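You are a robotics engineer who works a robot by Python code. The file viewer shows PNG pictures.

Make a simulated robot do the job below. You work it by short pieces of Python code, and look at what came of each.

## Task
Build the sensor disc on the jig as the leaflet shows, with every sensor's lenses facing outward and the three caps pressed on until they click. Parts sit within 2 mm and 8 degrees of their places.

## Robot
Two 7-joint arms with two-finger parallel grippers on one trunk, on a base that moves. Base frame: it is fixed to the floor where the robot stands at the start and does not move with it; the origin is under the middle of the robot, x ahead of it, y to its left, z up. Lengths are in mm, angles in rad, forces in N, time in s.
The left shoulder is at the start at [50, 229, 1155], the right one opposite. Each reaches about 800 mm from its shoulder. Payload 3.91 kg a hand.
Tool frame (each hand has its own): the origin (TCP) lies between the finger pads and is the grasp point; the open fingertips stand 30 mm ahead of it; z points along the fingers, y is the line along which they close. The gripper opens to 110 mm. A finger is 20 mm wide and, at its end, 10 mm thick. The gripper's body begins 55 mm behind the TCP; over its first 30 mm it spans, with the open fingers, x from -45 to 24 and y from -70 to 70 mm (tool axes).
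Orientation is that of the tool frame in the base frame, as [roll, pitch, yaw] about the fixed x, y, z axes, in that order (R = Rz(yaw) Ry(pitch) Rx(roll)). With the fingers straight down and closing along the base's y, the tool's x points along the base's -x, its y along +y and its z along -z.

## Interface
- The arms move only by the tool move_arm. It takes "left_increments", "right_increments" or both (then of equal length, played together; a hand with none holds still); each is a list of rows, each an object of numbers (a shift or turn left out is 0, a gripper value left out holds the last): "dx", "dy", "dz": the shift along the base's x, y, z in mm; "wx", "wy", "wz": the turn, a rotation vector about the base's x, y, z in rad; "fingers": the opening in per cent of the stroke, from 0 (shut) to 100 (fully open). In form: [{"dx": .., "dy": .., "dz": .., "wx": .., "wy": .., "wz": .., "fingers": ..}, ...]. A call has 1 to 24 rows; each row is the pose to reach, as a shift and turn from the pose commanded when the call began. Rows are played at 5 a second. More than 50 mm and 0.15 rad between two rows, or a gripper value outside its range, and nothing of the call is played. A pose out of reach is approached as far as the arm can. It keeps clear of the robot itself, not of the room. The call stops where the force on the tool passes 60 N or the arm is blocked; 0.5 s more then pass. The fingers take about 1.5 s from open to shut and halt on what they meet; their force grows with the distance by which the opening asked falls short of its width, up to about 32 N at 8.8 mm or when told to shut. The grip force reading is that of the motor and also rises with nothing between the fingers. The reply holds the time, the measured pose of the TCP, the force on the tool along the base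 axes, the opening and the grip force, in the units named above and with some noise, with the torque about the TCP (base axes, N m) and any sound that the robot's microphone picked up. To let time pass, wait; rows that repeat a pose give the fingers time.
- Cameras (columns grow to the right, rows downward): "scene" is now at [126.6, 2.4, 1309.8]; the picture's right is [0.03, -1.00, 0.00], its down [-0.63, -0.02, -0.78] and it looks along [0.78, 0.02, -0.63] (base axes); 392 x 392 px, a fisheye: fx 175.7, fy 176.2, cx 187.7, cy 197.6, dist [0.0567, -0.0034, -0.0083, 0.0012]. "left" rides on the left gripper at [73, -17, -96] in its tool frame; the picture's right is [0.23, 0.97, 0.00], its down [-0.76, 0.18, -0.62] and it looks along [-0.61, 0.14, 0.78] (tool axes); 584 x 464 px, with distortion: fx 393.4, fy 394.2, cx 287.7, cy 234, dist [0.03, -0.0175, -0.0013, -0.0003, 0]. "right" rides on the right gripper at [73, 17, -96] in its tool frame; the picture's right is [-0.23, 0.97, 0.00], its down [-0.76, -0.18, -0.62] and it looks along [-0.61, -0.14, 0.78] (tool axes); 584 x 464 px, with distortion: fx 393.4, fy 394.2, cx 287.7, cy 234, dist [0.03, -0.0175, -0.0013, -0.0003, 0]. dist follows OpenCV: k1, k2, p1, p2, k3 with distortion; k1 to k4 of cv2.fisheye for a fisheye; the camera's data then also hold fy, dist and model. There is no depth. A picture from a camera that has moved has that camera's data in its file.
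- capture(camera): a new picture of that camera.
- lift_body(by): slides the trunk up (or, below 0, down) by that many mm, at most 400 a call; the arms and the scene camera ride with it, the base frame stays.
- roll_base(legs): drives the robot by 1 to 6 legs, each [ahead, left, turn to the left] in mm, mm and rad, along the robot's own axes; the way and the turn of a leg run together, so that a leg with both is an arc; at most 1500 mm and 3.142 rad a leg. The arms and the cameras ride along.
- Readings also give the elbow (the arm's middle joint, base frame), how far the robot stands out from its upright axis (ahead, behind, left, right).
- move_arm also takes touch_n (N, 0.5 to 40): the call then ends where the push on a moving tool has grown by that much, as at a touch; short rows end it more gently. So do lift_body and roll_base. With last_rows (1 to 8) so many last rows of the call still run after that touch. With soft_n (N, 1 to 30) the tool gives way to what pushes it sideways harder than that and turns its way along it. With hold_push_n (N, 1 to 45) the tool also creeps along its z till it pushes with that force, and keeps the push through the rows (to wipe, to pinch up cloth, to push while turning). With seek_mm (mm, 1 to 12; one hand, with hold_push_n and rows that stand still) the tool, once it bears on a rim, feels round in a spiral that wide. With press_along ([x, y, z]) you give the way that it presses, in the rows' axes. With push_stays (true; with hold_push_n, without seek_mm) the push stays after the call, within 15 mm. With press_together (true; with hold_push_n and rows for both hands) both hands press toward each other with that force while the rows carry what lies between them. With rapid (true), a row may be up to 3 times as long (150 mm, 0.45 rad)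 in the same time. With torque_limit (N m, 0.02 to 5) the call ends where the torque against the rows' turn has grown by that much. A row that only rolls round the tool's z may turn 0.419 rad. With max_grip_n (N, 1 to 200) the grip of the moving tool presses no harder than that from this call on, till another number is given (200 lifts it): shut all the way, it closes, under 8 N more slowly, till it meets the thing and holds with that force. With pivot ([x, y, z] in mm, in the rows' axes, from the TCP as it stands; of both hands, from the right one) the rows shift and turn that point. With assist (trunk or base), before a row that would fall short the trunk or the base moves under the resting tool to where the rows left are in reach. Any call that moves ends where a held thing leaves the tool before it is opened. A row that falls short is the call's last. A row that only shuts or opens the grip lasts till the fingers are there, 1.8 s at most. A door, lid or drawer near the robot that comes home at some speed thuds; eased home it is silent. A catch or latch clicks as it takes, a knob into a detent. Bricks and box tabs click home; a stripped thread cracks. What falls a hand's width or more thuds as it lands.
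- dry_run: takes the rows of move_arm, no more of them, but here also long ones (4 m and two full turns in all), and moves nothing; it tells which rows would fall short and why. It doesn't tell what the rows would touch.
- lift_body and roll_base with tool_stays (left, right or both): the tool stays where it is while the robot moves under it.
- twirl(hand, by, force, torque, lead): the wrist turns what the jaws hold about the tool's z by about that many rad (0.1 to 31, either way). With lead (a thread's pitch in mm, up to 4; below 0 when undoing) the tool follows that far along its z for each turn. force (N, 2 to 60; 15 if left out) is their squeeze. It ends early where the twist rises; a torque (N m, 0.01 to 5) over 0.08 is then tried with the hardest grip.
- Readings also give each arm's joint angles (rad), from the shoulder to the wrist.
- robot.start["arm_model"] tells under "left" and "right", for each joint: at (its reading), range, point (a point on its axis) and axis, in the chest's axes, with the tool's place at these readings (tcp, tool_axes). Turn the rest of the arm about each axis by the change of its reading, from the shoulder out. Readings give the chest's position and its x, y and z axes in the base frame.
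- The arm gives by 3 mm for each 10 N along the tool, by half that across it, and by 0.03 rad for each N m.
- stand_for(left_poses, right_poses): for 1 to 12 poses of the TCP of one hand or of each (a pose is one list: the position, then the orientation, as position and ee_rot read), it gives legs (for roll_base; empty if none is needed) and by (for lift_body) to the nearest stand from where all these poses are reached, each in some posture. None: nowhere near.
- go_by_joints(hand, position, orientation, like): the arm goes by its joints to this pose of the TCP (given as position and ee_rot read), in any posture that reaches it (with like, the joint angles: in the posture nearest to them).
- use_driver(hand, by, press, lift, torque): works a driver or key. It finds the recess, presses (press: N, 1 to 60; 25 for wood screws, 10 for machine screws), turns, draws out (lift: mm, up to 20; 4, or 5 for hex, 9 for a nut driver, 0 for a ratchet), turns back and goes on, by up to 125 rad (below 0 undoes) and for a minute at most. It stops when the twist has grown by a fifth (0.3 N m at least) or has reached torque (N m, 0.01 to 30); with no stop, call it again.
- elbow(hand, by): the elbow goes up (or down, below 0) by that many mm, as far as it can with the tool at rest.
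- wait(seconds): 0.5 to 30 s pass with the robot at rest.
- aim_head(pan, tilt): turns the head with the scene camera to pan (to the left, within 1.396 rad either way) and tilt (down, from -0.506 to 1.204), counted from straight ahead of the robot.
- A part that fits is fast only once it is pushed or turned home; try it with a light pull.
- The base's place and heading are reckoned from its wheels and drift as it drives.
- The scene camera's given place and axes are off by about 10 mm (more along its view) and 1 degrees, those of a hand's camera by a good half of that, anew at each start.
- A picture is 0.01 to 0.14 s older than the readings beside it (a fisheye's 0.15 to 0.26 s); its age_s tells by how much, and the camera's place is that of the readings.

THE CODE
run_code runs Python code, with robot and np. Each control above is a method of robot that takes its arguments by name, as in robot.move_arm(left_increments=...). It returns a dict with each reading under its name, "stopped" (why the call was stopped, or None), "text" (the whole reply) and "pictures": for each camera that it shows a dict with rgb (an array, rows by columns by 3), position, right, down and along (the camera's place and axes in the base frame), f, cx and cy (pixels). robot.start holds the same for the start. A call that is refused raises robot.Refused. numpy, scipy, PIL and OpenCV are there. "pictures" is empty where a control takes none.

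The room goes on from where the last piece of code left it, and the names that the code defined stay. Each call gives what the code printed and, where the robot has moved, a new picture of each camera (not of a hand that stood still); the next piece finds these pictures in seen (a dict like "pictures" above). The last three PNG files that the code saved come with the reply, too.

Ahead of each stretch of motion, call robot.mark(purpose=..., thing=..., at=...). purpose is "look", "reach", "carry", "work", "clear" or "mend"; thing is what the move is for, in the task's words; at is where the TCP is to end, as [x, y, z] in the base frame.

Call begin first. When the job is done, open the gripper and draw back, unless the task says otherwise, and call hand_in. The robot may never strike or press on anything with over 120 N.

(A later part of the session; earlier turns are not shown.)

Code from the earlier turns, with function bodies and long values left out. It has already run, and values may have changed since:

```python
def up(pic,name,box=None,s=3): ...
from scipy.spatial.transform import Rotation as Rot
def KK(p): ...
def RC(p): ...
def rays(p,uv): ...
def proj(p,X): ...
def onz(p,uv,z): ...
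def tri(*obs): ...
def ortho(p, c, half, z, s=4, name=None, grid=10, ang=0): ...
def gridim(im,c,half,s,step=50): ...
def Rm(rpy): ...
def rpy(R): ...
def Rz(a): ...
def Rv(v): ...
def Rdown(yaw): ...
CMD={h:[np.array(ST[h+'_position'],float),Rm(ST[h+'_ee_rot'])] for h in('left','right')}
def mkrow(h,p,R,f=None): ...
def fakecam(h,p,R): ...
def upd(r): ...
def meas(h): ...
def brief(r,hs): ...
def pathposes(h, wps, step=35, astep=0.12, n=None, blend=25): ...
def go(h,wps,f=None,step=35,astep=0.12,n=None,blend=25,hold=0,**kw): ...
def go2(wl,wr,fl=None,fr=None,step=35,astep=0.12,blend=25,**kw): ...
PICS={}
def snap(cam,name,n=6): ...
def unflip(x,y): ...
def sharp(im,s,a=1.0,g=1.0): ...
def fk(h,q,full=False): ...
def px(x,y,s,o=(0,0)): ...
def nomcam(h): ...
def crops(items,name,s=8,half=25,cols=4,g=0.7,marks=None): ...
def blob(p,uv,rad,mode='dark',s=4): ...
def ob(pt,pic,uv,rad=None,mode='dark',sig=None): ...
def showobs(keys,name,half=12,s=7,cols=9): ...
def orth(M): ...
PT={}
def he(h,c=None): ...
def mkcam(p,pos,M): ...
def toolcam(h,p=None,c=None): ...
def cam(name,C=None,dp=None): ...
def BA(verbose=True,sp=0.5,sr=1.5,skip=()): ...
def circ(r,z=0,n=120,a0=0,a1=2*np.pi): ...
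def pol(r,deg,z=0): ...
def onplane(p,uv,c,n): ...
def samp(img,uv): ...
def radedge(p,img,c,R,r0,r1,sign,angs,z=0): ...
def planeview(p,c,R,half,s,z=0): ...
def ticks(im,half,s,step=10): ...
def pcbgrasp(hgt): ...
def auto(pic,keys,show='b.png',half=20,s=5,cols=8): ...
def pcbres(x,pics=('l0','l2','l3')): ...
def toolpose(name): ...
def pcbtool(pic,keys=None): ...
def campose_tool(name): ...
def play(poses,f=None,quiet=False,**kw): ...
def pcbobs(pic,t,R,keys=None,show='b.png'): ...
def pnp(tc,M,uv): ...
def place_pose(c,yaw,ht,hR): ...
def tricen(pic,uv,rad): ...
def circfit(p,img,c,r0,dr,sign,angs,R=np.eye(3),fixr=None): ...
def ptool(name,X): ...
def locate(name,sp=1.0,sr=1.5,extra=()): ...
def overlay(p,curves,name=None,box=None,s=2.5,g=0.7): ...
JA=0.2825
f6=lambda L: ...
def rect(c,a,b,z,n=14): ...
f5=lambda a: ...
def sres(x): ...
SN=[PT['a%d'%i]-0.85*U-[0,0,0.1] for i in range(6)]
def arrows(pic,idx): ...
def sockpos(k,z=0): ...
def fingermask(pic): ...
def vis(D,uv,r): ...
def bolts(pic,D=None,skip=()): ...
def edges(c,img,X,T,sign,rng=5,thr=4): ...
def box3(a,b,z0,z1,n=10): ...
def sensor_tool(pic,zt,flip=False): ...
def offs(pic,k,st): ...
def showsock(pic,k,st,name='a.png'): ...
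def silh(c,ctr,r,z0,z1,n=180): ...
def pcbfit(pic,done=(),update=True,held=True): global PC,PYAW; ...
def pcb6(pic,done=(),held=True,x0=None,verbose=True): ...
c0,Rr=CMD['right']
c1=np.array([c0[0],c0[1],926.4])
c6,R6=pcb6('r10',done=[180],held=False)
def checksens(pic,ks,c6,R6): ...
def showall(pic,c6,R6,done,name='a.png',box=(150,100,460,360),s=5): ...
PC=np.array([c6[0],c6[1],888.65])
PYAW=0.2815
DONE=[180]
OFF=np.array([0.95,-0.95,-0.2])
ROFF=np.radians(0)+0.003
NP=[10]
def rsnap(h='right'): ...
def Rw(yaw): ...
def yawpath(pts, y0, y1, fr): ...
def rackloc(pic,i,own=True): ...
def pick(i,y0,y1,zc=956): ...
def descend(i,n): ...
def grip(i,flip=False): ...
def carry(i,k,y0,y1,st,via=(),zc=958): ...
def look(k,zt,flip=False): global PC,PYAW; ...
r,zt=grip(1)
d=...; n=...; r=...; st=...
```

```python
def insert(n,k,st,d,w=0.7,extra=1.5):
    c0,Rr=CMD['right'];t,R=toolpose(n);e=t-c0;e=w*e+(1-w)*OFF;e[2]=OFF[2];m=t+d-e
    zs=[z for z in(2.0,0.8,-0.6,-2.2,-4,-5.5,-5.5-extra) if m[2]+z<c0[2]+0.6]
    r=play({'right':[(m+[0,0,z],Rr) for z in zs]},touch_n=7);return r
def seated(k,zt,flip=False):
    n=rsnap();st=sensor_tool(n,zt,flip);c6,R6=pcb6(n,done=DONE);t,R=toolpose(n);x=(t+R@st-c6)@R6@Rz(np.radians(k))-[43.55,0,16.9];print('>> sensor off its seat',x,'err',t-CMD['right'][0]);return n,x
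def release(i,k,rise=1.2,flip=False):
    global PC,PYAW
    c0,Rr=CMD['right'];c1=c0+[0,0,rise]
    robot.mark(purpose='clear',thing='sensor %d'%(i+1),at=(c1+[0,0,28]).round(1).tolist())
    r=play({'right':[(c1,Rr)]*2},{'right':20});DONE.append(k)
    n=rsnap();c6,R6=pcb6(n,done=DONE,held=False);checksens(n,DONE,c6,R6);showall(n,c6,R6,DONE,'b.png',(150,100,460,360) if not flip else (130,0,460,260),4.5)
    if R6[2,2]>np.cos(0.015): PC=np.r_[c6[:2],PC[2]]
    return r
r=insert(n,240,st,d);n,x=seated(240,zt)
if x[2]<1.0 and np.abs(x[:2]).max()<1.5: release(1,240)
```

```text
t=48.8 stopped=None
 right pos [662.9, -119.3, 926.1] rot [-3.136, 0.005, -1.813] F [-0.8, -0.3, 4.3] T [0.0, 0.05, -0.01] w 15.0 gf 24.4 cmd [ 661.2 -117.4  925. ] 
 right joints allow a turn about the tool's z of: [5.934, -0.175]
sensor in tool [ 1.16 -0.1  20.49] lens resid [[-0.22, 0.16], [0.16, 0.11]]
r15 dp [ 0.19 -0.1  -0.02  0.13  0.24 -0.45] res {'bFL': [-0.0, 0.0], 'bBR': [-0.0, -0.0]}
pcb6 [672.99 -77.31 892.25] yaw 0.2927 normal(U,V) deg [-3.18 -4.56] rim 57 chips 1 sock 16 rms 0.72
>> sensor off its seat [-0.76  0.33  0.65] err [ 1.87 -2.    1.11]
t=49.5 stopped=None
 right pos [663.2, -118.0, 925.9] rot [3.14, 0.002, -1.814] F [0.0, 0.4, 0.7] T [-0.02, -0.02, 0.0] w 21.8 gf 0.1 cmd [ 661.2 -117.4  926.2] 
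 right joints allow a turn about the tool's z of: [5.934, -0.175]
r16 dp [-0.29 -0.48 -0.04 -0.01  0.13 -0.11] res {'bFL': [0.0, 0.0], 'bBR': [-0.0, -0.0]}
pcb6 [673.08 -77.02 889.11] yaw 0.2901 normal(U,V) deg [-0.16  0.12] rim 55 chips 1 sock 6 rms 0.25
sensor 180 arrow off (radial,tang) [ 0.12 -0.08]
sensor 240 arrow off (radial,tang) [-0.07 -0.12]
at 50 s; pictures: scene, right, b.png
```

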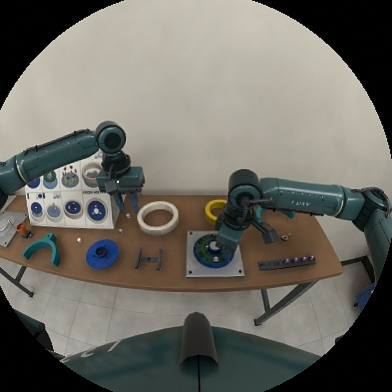

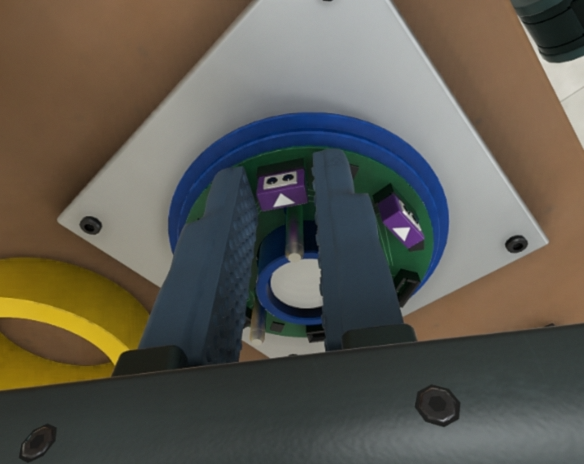

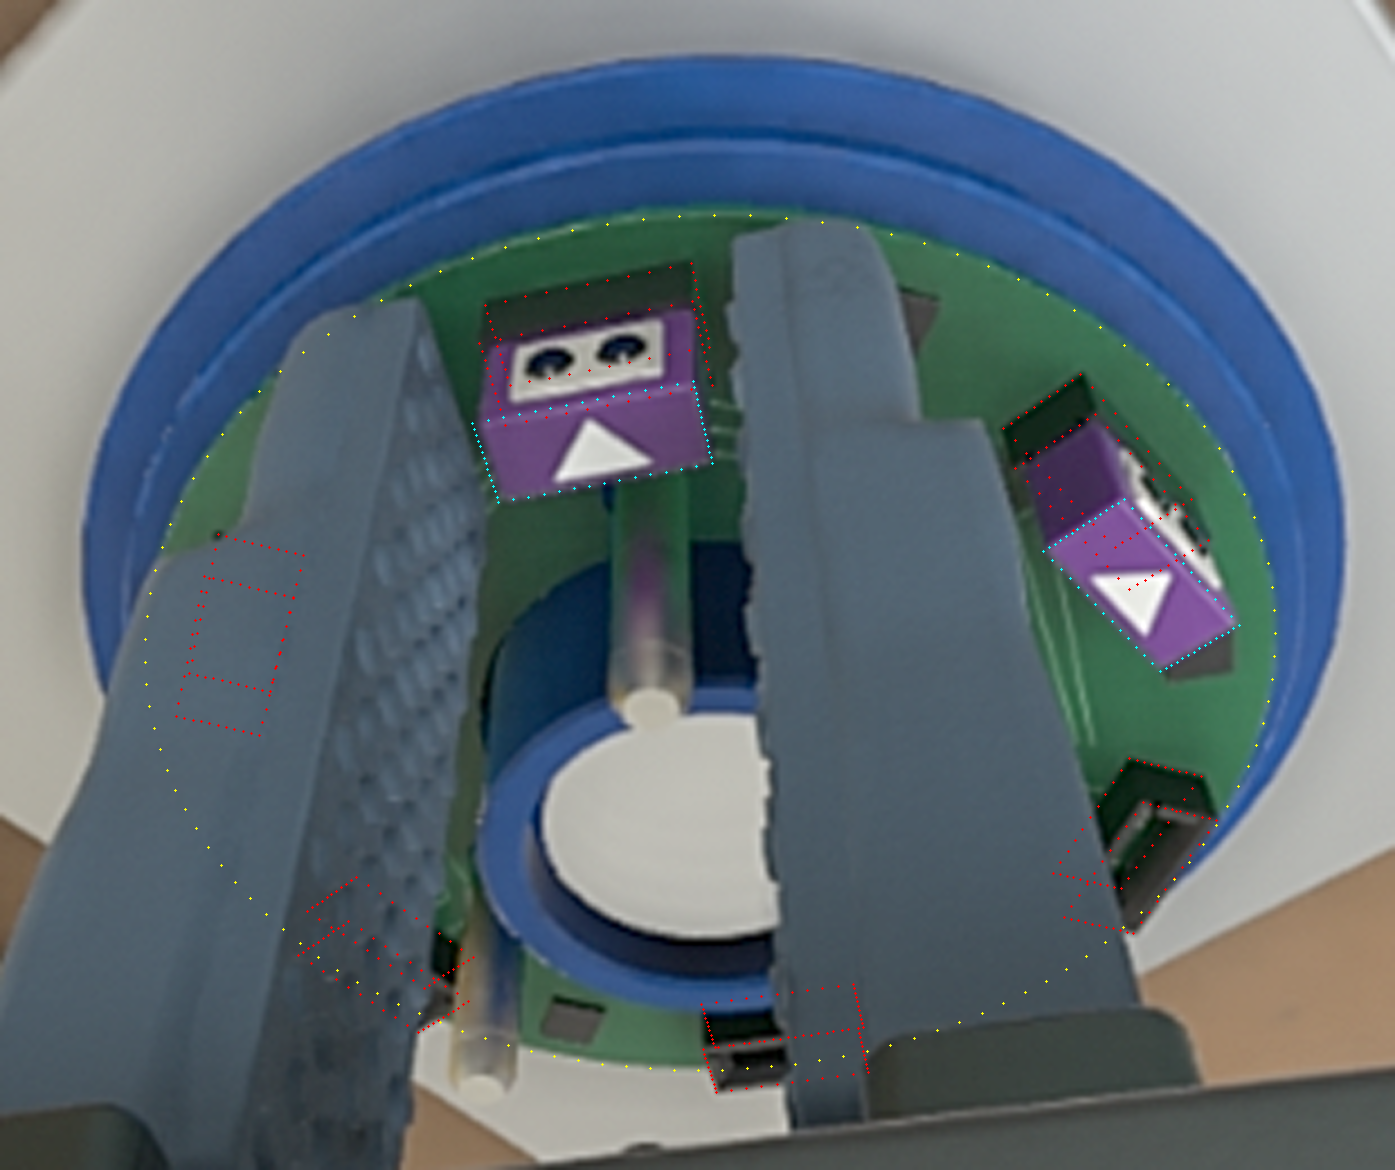

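```python
PYAW=0.290;PC[2]=888.75;OFF=np.array([1.2,-1.1,-0.2])
def fetch(i,y0,y1,k,y2,zc0=952,zc=962,flip=False,via=()):
    n=pick(i,np.radians(y0),np.radians(y1),zc0)
    assert np.abs(ptool(n,SN[i])[:2]).max()<2.5
    n,x,r=descend(i,n)
    assert not r['stopped'] and abs(x[1])<1.6 and abs(x[0])<2.5
    r,zt=grip(i);st=sensor_tool('r%d'%NP[0],zt,flip)
    assert 13<r['right_grip_width']<17
    r=carry(i,k,np.radians(y1),np.radians(y2),st,zc=zc,via=via)
    assert not r['stopped']
    return (zt,)+look(k,zt,flip)
zt,n,st,d,ye=fetch(2,60,0,120,-60)
```

```text
t=52.3 stopped=None
 right pos [686.4, -296.5, 918.2] rot [-3.138, 0.004, -2.857] F [0.2, -1.1, 0.5] T [0.03, -0.04, 0.05] w 21.8 gf 0.1 cmd [ 683.3 -297.1  920.5] 
 right joints allow a turn about the tool's z of: [5.061, -0.698]
r17 dp [-1.33 -1.12  0.81 -0.15  0.07 -0.44] res {'a2': [0.1, 0.0], 'a4': [-0.0, -0.0], 'a5': [-0.1, -0.0]}
err [ 1.8  -0.51 -1.46] sensor in tool [ 0.87 -0.27 34.74] yaw 0.0016486038873858022
t=53.4 stopped=None
 right pos [684.4, -298.4, 905.8] rot [-3.138, 0.004, -2.857] F [-0.4, 0.7, -0.5] T [0.02, 0.02, -0.02] w 21.8 gf 0.1 cmd [ 682.9 -297.5  905.7] 
 right joints allow a turn about the tool's z of: [5.061, -0.698]
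r18 dp [-0.36  0.31 -0.38  0.09  0.04 -0.22] res {'a2': [-0.0, 0.0], 'a4': [0.1, -0.0], 'a5': [-0.1, -0.0]}
err [ 1.12 -0.63 -0.24] sensor in tool [-0.3  -0.16 21.16]
t=54.4 stopped=None
 right pos [684.4, -298.3, 905.9] rot [-3.138, 0.004, -2.857] F [0.2, 0.8, 0.3] T [0.01, 0.01, 0.0] w 14.9 gf 25.0 cmd [ 682.9 -297.5  905.7] 
 left_mean force: [-0.01, 0.1, -0.1] | right_mean force: [0.15, -0.13, -0.06] | right joints allow a turn about the tool's z of: [5.061, -0.698]
r19 dp [-0.16  0.18 -0.6   0.11  0.04 -0.28] res {'a2': [-0.0, 0.1], 'a4': [0.2, -0.1], 'a5': [-0.1, 0.0]}
[-0.12 -0.07 21.03]
sensor in tool [-0.1  -0.05 21.03] lens resid [[-0.46, 0.35], [-0.16, 0.28]]
t=58.4 stopped=None
 right pos [639.9, -47.9, 934.7] rot [3.14, 0.003, 2.39] F [0.1, 0.0, -0.4] T [0.01, -0.01, 0.02] w 14.9 gf 24.6 cmd [640.2 -45.9 935.4] 
 right joints allow a turn about the tool's z of: [3.665, -2.269]
sensor in tool [-0.15 -0.09 21.03] lens resid [[-0.28, 0.28], [-0.04, 0.28]]
r20 dp [0.43 0.98 0.15 0.09 0.08 0.82] res {'bFL': [-0.0, 0.1], 'bBL': [0.1, -0.1]}
pcb6 [672.93 -77.37 888.95] yaw 0.2907 normal(U,V) deg [0.23 0.06] rim 77 chips 2 sock 19 rms 0.91
r20 dp [0.46 0.98 0.13 0.03 0.02 1.29] res {'bFL': [-0.1, -0.1], 'bBL': [-0.0, -0.0], 'bFR': [0.2, 0.1]}
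pcb [673.03 -77.4  888.76] yaw 0.2922 n rim 74 chips 2 sock 19 rms 0.82
d6 [ 0.78 -0.35 -2.42] d4 [ 0.81 -0.44 -2.66]
>> socket-tip [ 0.79 -0.39 -2.54] tool [-0.84  0.25  2.54] yaw err -0.0057 err [ 0.14 -1.02 -0.53]
at 58 s; pictures: scene, right, a.png
```

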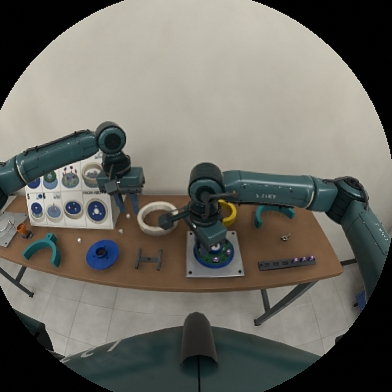

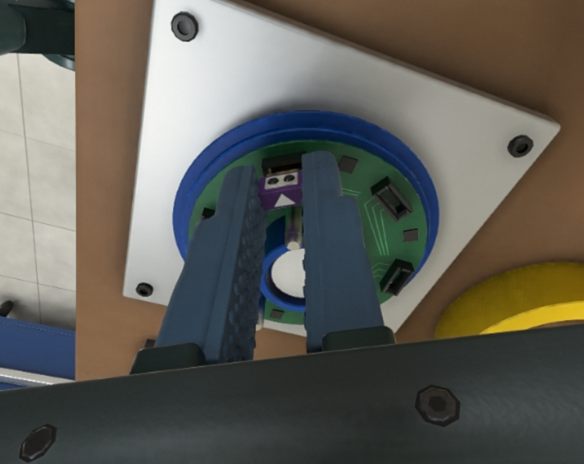

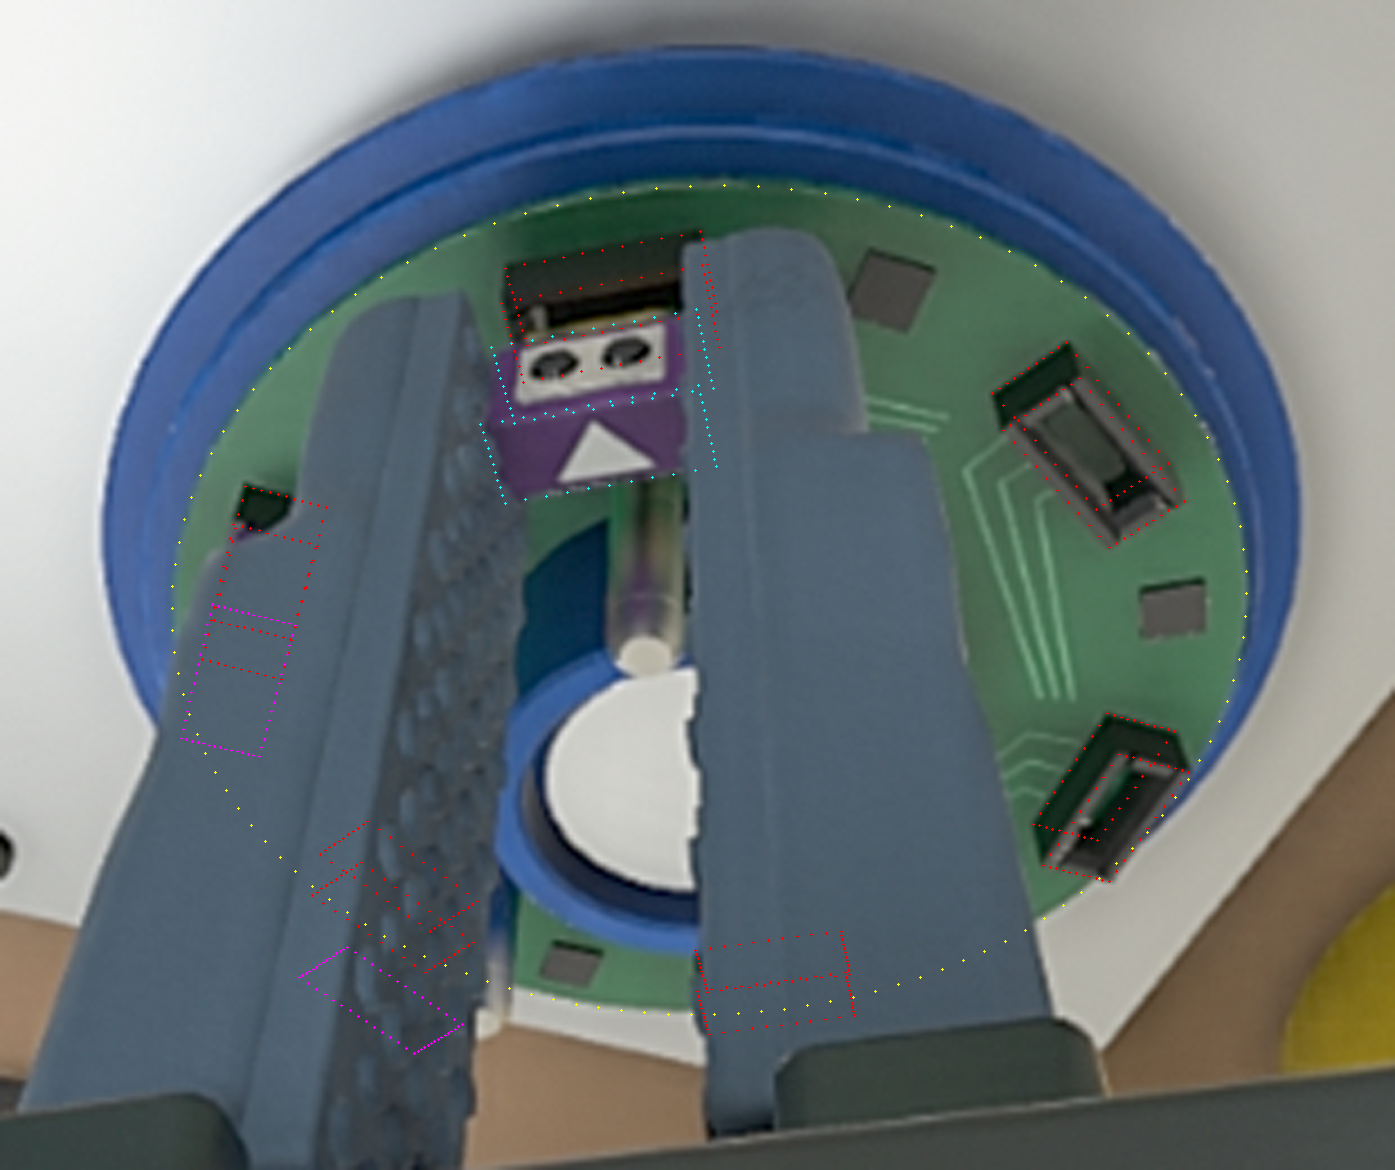

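```python
def insert(n,k,st,d,w=0.55,extra=0.2):
    c0,Rr=CMD['right'];t,R=toolpose(n);e=t-c0;e=w*e+(1-w)*OFF;e[2]=OFF[2];m=t+d-e
    zs=[z for z in(2.0,0.8,-0.6,-2.2,-4,-5.5-extra) if m[2]+z<c0[2]+0.6]
    r=play({'right':[(m+[0,0,z],Rr) for z in zs]},touch_n=6);return r
r=insert(n,120,st,d);n,x=seated(120,zt)
if x[2]<1.3 and np.abs(x[:2]).max()<1.5: release(2,120,0)
```

```text
t=59.9 stopped=None
 right pos [641.9, -47.3, 926.7] rot [3.14, 0.003, 2.385] F [0.8, -0.7, 1.0] T [-0.04, -0.02, 0.01] w 14.9 gf 24.9 cmd [640.5 -46.3 926.8] 
 right joints allow a turn about the tool's z of: [3.665, -2.269]
sensor in tool [-0.15 -0.09 21.03] lens resid [[-0.28, 0.17], [0.09, 0.14]]
r21 dp [-0.02  0.51  0.57  0.36 -0.47 -1.22] res {'bFL': [-0.0, -0.1], 'bFR': [0.0, -0.0], 'bBL': [-0.0, 0.2]}
pcb6 [672.96 -77.69 889.08] yaw 0.2713 normal(U,V) deg [-0.04 -0.01] rim 60 chips 2 sock 21 rms 0.75
>> sensor off its seat [ 0.06 -0.25  0.27] err [ 1.36 -0.53  0.48]
t=60.7 stopped=None
 right pos [641.9, -47.3, 926.7] rot [3.14, 0.003, 2.385] F [0.4, 0.4, -0.4] T [-0.01, 0.02, 0.0] w 21.7 gf 0.1 cmd [640.5 -46.3 926.8] 
 left_mean force: [-0.13, 0.03, -0.13] | right_mean force: [0.22, 0.16, -0.04] | right joints allow a turn about the tool's z of: [3.665, -2.269]
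r22 dp [-0.1   0.47  0.6   0.21 -0.39 -1.31] res {'bFL': [0.0, -0.1], 'bBL': [-0.0, 0.1]}
pcb6 [673.05 -77.74 888.91] yaw 0.2737 normal(U,V) deg [0.01 0.17] rim 56 chips 1 sock 12 rms 0.71
sensor 120 arrow off (radial,tang) [-0.18 -0.21]
at 61 s; pictures: scene, right, b.png
```

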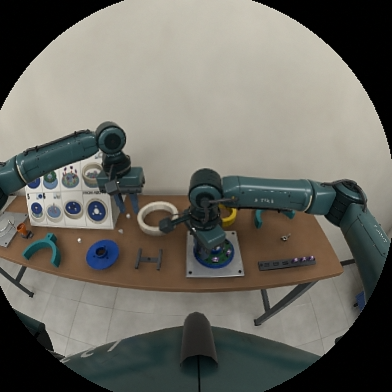

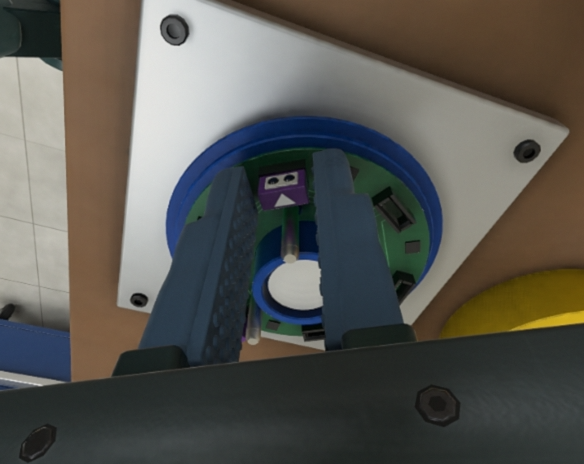

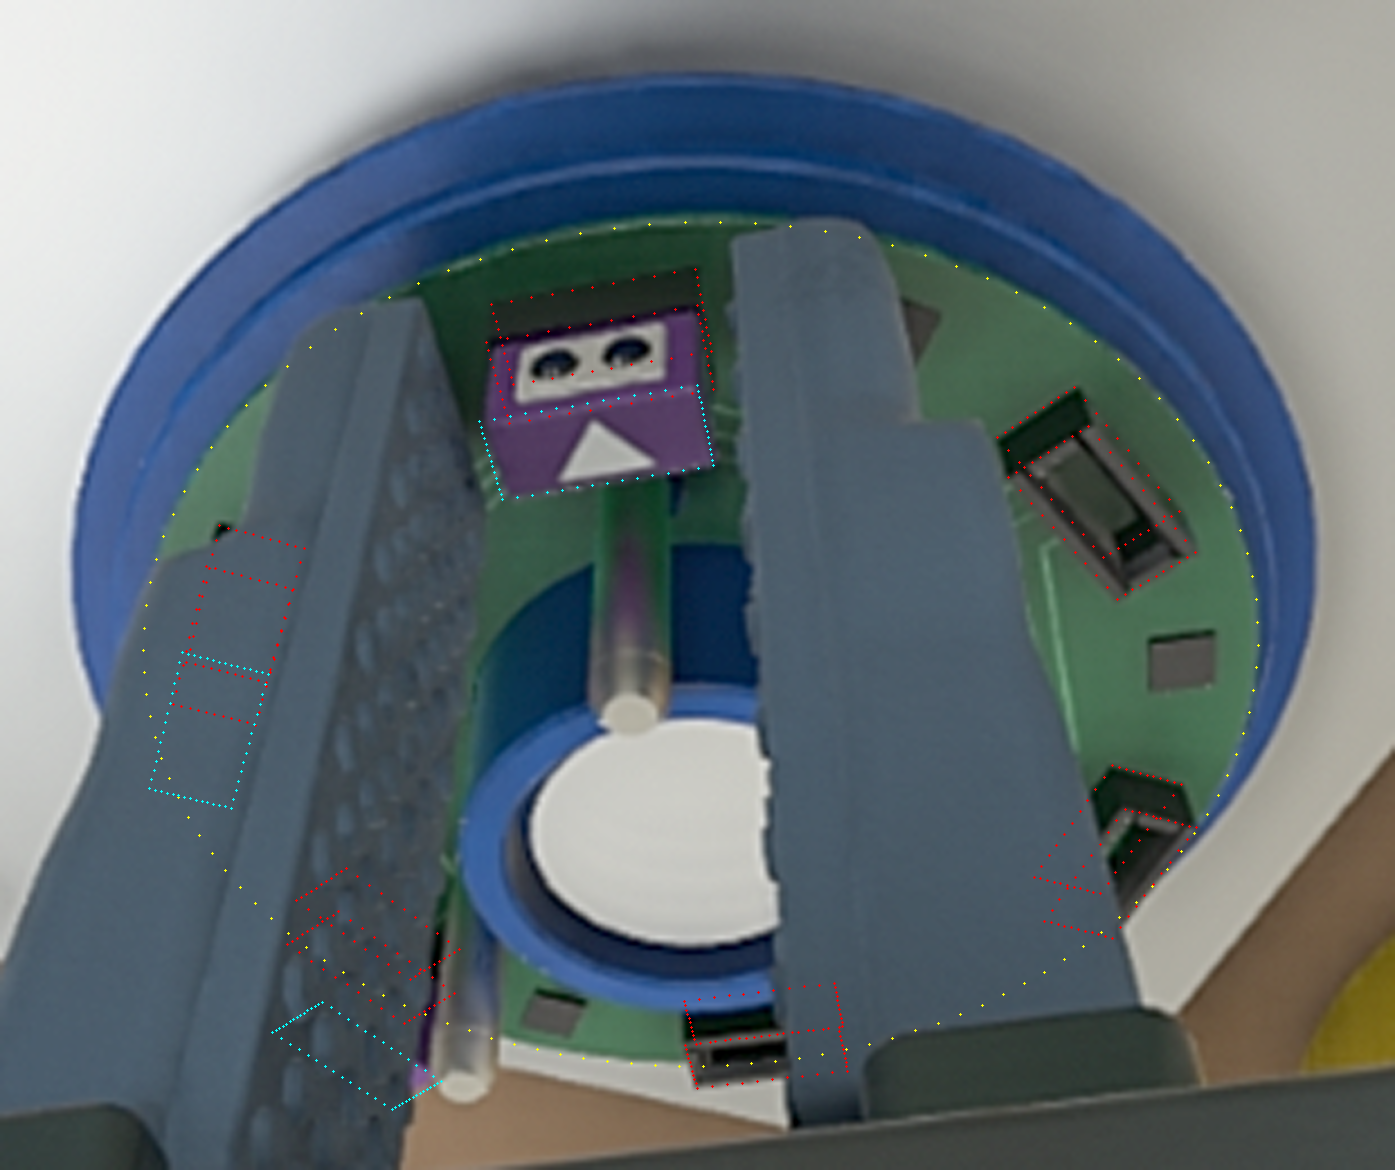

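```python
PYAW=0.273;OFF=np.array([1.1,-0.9,-0.2])
zt,n,st,d,ye=fetch(3,-60,0,60,-120,zc0=958)
```

```text
t=64.7 stopped=None
 right pos [692.0, -328.6, 920.8] rot [3.141, -0.001, -2.863] F [-1.2, 0.5, -0.4] T [-0.02, -0.01, 0.0] w 21.7 gf 0.1 cmd [ 692.  -327.1  920.5] 
 right joints allow a turn about the tool's z of: [5.236, -0.698]
r23 dp [ 0.21 -0.27 -0.09 -0.01 -0.01  0.05] res {'a3': [-0.0, -0.0], 'a5': [0.0, 0.0]}
err [ 0.2  -1.79  0.25] sensor in tool [-1.14  0.59 36.45] yaw -0.003857664834992891
t=65.8 stopped=None
 right pos [693.2, -325.8, 905.3] rot [3.141, -0.001, -2.863] F [-0.7, 0.5, 0.4] T [0.01, 0.01, -0.02] w 21.7 gf 0.1 cmd [ 692.5 -326.5  905.7] 
 right joints allow a turn about the tool's z of: [5.236, -0.698]
r24 dp [-0.1  -0.65  0.28  0.06  0.03 -0.25] res {'a3': [0.0, 0.1], 'a5': [-0.0, -0.1]}
err [ 0.55  0.09 -0.08] sensor in tool [ 0.38 -1.49 21.32]
t=66.8 stopped=None
 right pos [693.8, -327.1, 906.8] rot [-3.14, -0.001, -2.856] F [0.4, -1.0, 0.7] T [-0.04, 0.0, 0.05] w 14.8 gf 21.4 cmd [ 692.5 -326.5  905.7] 
 left_mean force: [0.17, 0.07, -0.07] | right_mean force: [0.31, -0.7, 0.28] | right joints allow a turn about the tool's z of: [5.236, -0.698]
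r25 dp [ 0.34 -0.59 -2.25  0.24  0.06  0.06] res {'a3': [-0.1, 0.0], 'a5': [0.1, -0.0]}
[ 1.05  0.05 20.29]
sensor in tool [ 1.05  0.08 20.29] lens resid [[-0.35, 0.46], [-0.24, 0.43]]
t=71.8 stopped=None
 right pos [684.1, -34.1, 933.7] rot [-3.139, 0.001, 1.322] F [0.8, 0.5, -0.5] T [0.03, 0.0, -0.03] w 14.8 gf 21.3 cmd [682.4 -35.6 934.6] 
 right joints allow a turn about the tool's z of: [2.618, -3.316]
sensor in tool [ 0.94  0.12 20.29] lens resid [[-0.58, 0.38], [-0.37, 0.25]]
r26 dp [ 0.37 -1.11  0.34 -0.29 -0.26 -0.12] res {'bFL': [0.0, -0.0], 'bBR': [0.0, 0.0]}
pcb6 [672.77 -77.56 888.99] yaw 0.2706 normal(U,V) deg [ 0.1  -0.16] rim 77 chips 2 sock 17 rms 0.69
r26 dp [ 0.37 -1.11  0.34 -0.29 -0.26 -0.13] res {'bFL': [0.0, -0.0], 'bBR': [0.0, 0.0]}
pcb [672.76 -77.66 888.76] yaw 0.2706 n rim 76 chips 1 sock 17 rms 0.8
d6 [-1.03 -1.05 -2.29] d4 [-1.06 -1.14 -2.59]
>> socket-tip [-1.05 -1.09 -2.44] tool [-1.31 -0.74  2.44] yaw err -0.0041 err [ 2.06  0.43 -0.6 ]
at 72 s; pictures: scene, right, a.png
```

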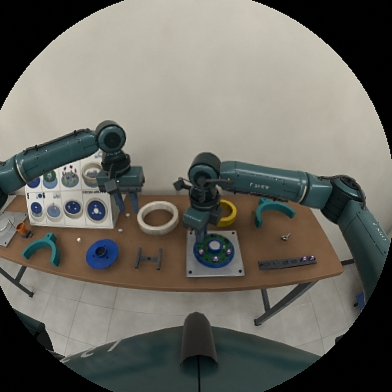

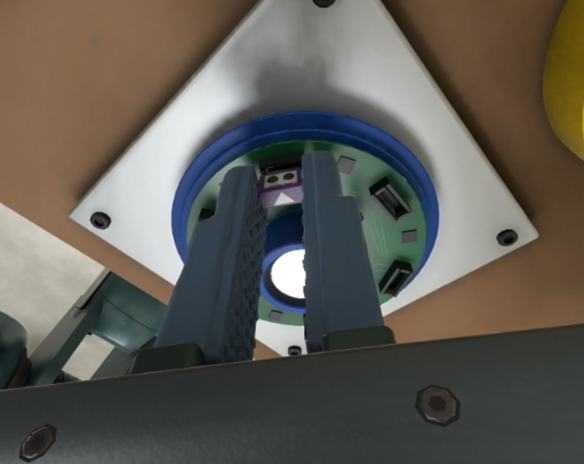

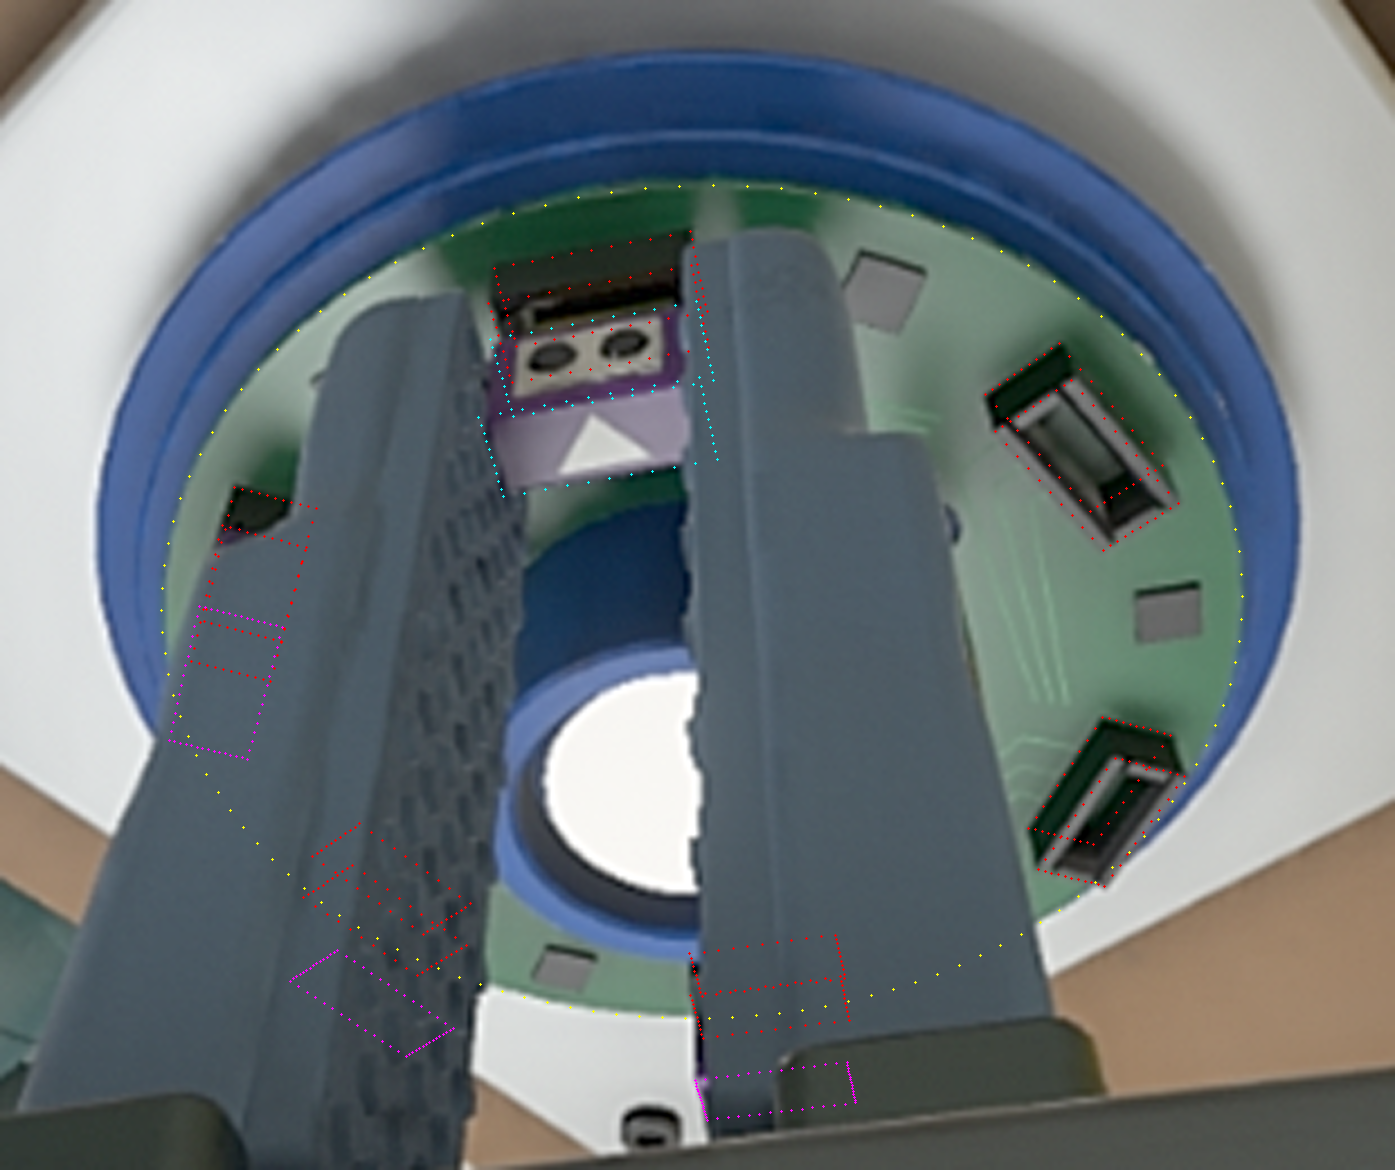

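```python
def tomouth(n,k,zt,d,w=0.7,flip=False):
    c0,Rr=CMD['right'];t,R=toolpose(n);e=t-c0;e=w*e+(1-w)*OFF;e[2]=OFF[2];m=t+d-e+[0,0,0.9]
    play({'right':[(m+[0,0,0.4],Rr),(m,Rr)]});return look(k,zt,flip)
n,st,d,ye=tomouth(n,60,zt,d)
if np.linalg.norm(d[:2])<1.2:
    r=insert(n,60,st,d*[.6,.6,1],w=1);n,x=seated(60,zt)
    if x[2]<1.3 and np.abs(x[:2]).max()<1.5: release(3,60,0)
```

```text
t=72.7 stopped=None
 right pos [684.0, -36.8, 932.0] rot [-3.139, 0.001, 1.322] F [0.1, -0.2, -0.1] T [-0.03, -0.01, -0.02] w 14.8 gf 21.1 cmd [681.7 -36.3 932.7] 
 right joints allow a turn about the tool's z of: [2.618, -3.316]
sensor in tool [ 0.94  0.12 20.29] lens resid [[-0.54, 0.37], [-0.38, 0.3]]
r27 dp [-0.78  0.08  0.48 -0.06  0.06 -0.25] res {'bFL': [-0.0, -0.0], 'bBR': [-0.0, 0.0]}
pcb6 [672.8  -77.57 889.03] yaw 0.2708 normal(U,V) deg [ 0.13 -0.21] rim 80 chips 2 sock 19 rms 0.72
r27 dp [-0.78  0.08  0.48 -0.06  0.06 -0.25] res {'bFL': [-0.0, -0.0], 'bBR': [-0.0, 0.0]}
pcb [672.78 -77.71 888.75] yaw 0.2713 n rim 79 chips 1 sock 19 rms 0.84
d6 [ 0.24  0.43 -0.67] d4 [ 0.18  0.32 -1.04]
>> socket-tip [ 0.21  0.38 -0.85] tool [0.42 0.11 0.85] yaw err -0.0038 err [ 1.57 -0.38 -0.22]
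t=74.0 stopped=None
 right pos [683.3, -36.7, 925.4] rot [-3.139, 0.001, 1.322] F [0.7, 0.4, 0.7] T [-0.02, 0.01, 0.0] w 14.8 gf 21.4 cmd [681.8 -36.1 926.1] 
 right joints allow a turn about the tool's z of: [2.618, -3.316]
sensor in tool [ 0.96  0.11 20.29] lens resid [[-0.5, 0.37], [-0.34, 0.3]]
r28 dp [-1.08  0.95  0.56 -0.01  0.02 -0.47] res {'bFL': [-0.0, -0.0], 'bBR': [-0.0, 0.0]}
pcb6 [671.82 -77.99 890.16] yaw 0.2866 normal(U,V) deg [1.97 2.81] rim 59 chips 2 sock 22 rms 0.91
>> sensor off its seat [-0.11 -0.18  1.23] err [ 0.44  0.36 -0.16]
t=75.2 stopped=None
 right pos [683.1, -36.6, 925.3] rot [-3.139, 0.001, 1.322] F [-0.7, -0.6, -0.3] T [0.0, 0.02, -0.01] w 21.8 gf 0.1 cmd [681.8 -36.1 926.1] 
 left_mean force: [-0.11, 0.05, -0.14] | right_mean force: [0.21, -0.11, 0.37] | right joints allow a turn about the tool's z of: [2.618, -3.316]
r29 dp [-0.96  0.91  0.59  0.07  0.16 -0.23] res {'bFL': [-0.0, -0.0], 'bBR': [0.0, 0.0]}
pcb6 [671.8  -78.18 888.94] yaw 0.2862 normal(U,V) deg [ 0.22 -0.05] rim 55 chips 2 sock 13 rms 0.83
sensor 60 arrow off (radial,tang) [-0.2   0.28]
at 75 s; pictures: scene, right, a.png, b.png
```

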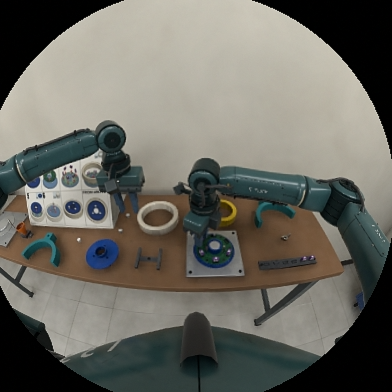

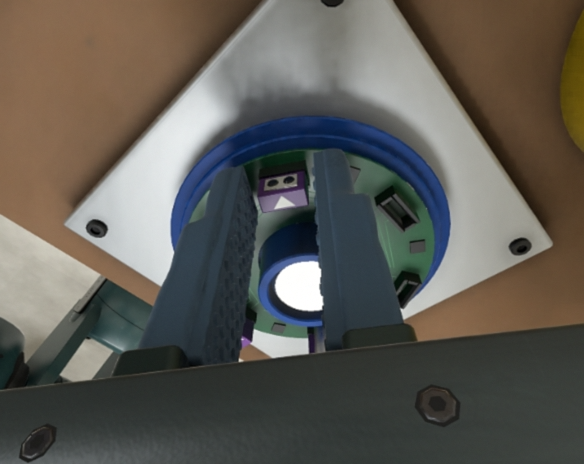

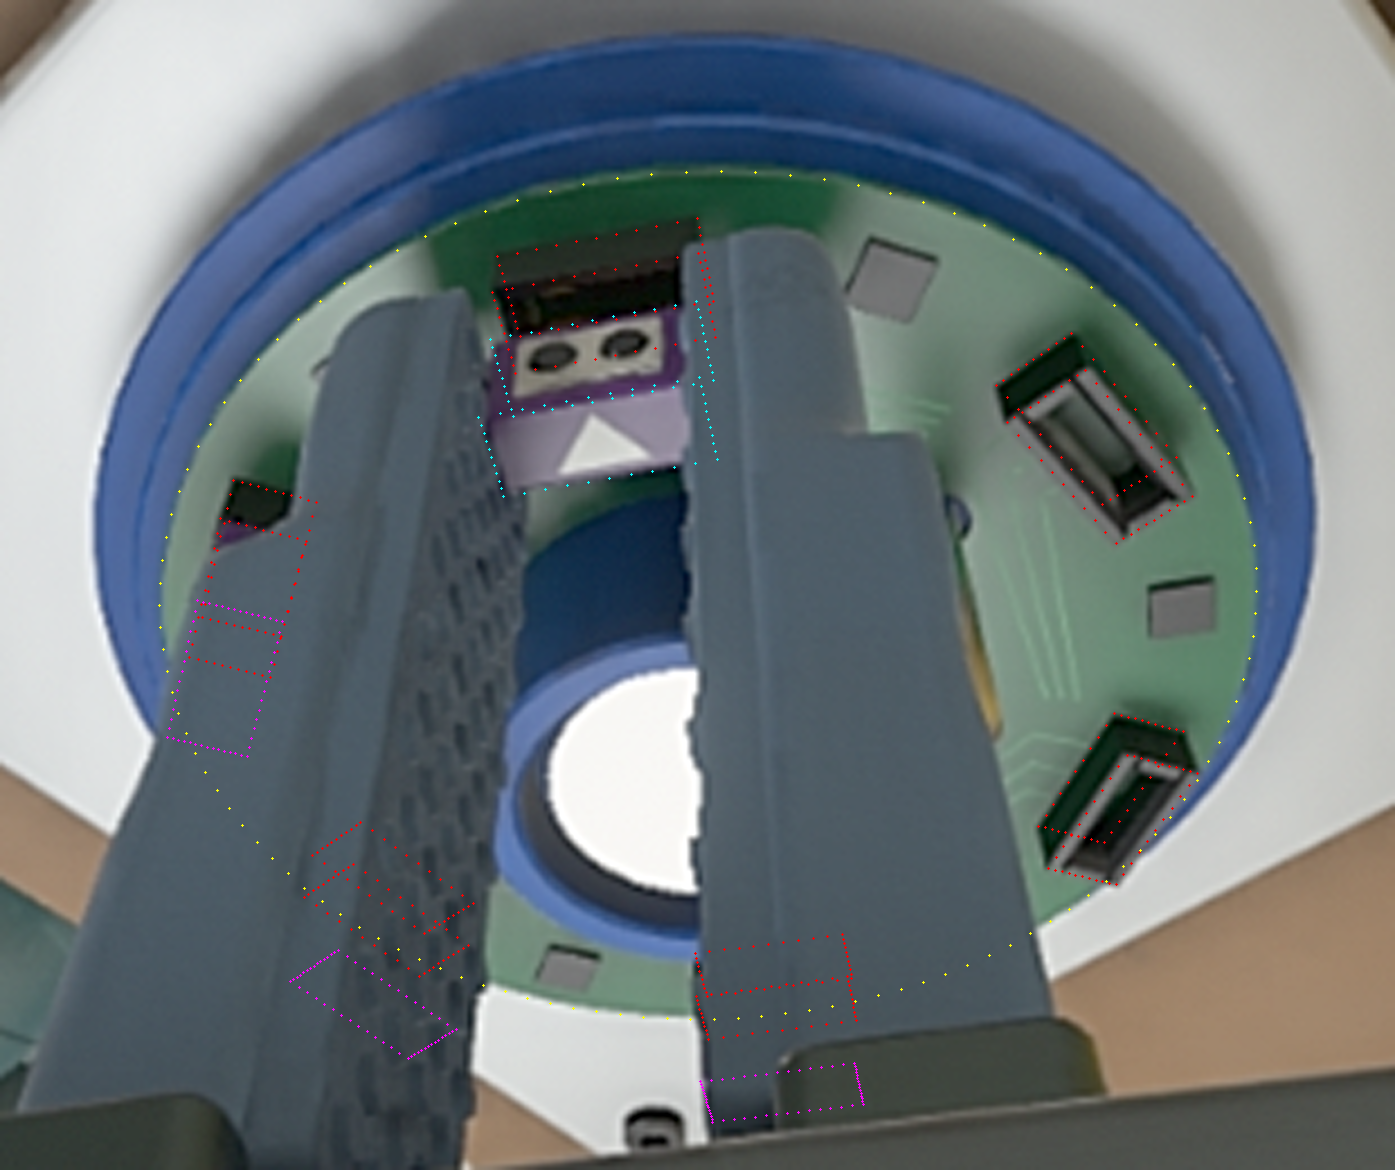

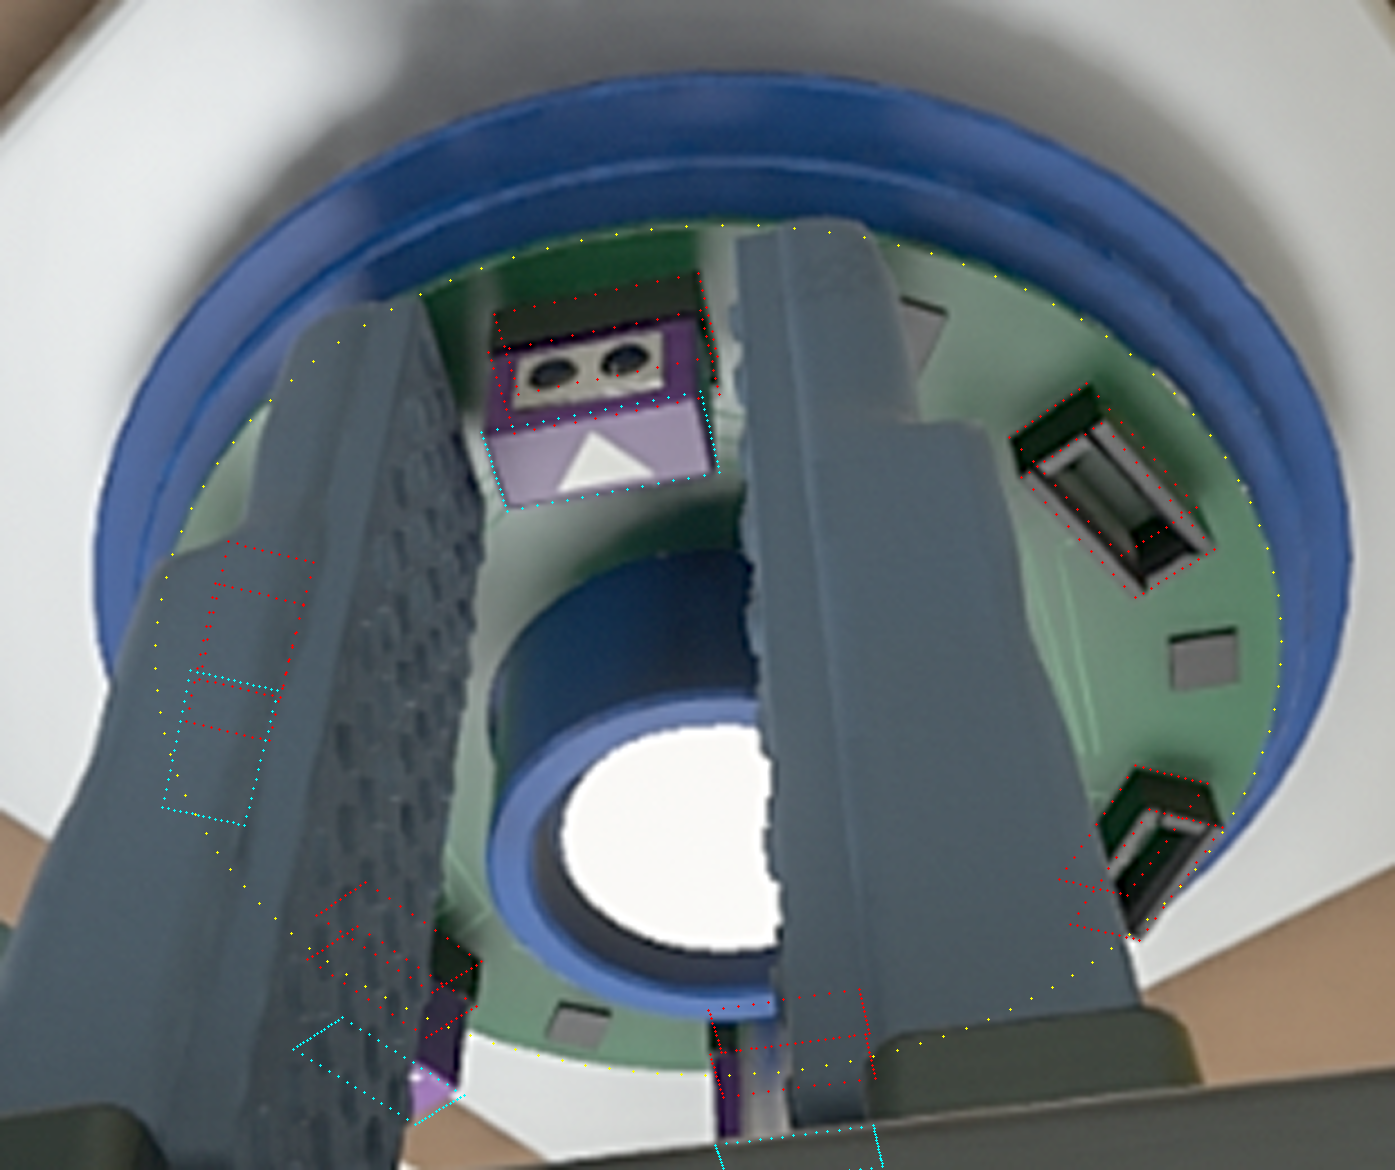

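```python
PYAW=0.286;OFF=np.array([1.0,-0.6,-0.2])
_mk=mkrow
def rowsof(h,ps,f):
    rows=[];pw=np.zeros(3)
    for i,(p,R) in enumerate(ps):
        r=mkrow(h,p,R,(f[i] if isinstance(f,list) else f));w=np.array([r['wx'],r['wy'],r['wz']]);a=np.linalg.norm(w)
        if a>2:
            w2=w*(1-2*np.pi/a)
            if np.linalg.norm(w2-pw)<np.linalg.norm(w-pw): w=w2
        r.update(wx=float(w[0]),wy=float(w[1]),wz=float(w[2]));pw=w;rows.append(r)
    return rows
def play(poses,f=None,quiet=False,**kw):
    f=f or {};args={h+'_increments':rowsof(h,ps,f.get(h)) for h,ps in poses.items()}
    r=robot.move_arm(**args,**kw);upd(r)
    for h,ps in poses.items():
        if any(k in kw for k in('hold_push_n','soft_n')): CMD[h]=[meas(h)[0],ps[-1][1] if 'soft_n' not in kw else meas(h)[1]]
        elif r['stopped']:
            m=meas(h)[0];best=None;pl=[tuple(CMD[h])]+list(ps)
            for (a,Ra),(b,Rb) in zip(pl[:-1],pl[1:]):
                a=np.array(a);b=np.array(b);L=(b-a)@(b-a);q=np.clip((m-a)@(b-a)/L,0,1) if L>1e-9 else 1;x=a+q*(b-a);e=np.linalg.norm(x-m)
                if best is None or e<best[0]: best=(e,x,Rv(q*Rot.from_matrix(Rb@Ra.T).as_rotvec())@Ra)
            CMD[h]=[best[1],best[2]] if best[0]<4 else list(meas(h))
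        else: CMD[h]=[np.array(ps[-1][0],float),ps[-1][1]]
    if not quiet: brief(r,poses.keys())
    return r
def go(h,wps,f=None,step=35,astep=0.12,n=None,blend=25,hold=0,**kw):
    ps=pathposes(h,wps,step,astep,n,blend)
    while len(ps)+hold>24:
        astep*=1.05;step*=1.02;ps=pathposes(h,wps,step,astep,n,blend)
    ps+=[ps[-1]]*hold;pl=[tuple(CMD[h])]+ps
    ma=max(Rot.from_matrix(b[1]@a[1].T).magnitude() for a,b in zip(pl[:-1],pl[1:]));md=max(np.linalg.norm(b[0]-a[0]) for a,b in zip(pl[:-1],pl[1:]))
    assert ma<0.26 and md<50,(ma,md)
    if ma>0.149: kw['rapid']=True;print('rapid',ma)
    return play({h:ps},{h:f} if f is not None else None,**kw)
def fetch(i,y0,y1,k,y2,zc0=952,zc=962,flip=False,via=()):
    n=pick(i,np.radians(y0),np.radians(y1),zc0)
    assert np.abs(ptool(n,SN[i])[:2]).max()<2.5
    n,x,r=descend(i,n)
    assert not r['stopped'] and abs(x[1])<2 and abs(x[0])<2.5
    r,zt=grip(i);zt=0.4*zt+0.6*21.1;st=sensor_tool('r%d'%NP[0],zt,flip)
    assert 13<r['right_grip_width']<17
    r=carry(i,k,np.radians(y1),np.radians(y2),st,zc=zc,via=via)
    assert not r['stopped']
    return (zt,)+look(k,zt,flip)
n=pick(4,np.radians(-120),0,958)
n,x,r=descend(4,n)
up(sharp(PICS[n]['rgb'],1,0.8,0.7),'a.png',(50,70,584,270),3)
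```

```text
t=80.0 stopped=None
 right pos [701.3, -358.2, 920.8] rot [-3.138, -0.002, -2.859] F [0.3, -0.5, -0.3] T [-0.03, -0.02, -0.02] w 21.8 gf 0.0 cmd [ 700.7 -357.2  920.5] 
 right joints allow a turn about the tool's z of: [5.236, -0.524]
r30 dp [ 0.7  -0.81  0.37 -0.06 -0.05 -0.  ] res {'a4': [-0.0, 0.0]}
err [ 1.26 -1.81  0.7 ] sensor in tool [-0.16  1.37 36.9 ] yaw 8.94187148465786e-05
t=81.2 stopped=None
 right pos [704.0, -358.0, 905.3] rot [-3.138, -0.002, -2.861] F [0.5, 0.0, -0.2] T [-0.02, -0.02, 0.04] w 21.8 gf 0.1 cmd [ 700.6 -356.5  905.7] 
 right joints allow a turn about the tool's z of: [5.236, -0.524]
r31 dp [-0.31 -0.1  -0.2  -0.    0.01  0.  ] res {'a4': [-0.0, -0.0]}
err [ 3.11 -1.63 -0.56] sensor in tool [ 1.75  0.91 20.84]
at 81 s; pictures: scene, right, a.png
```

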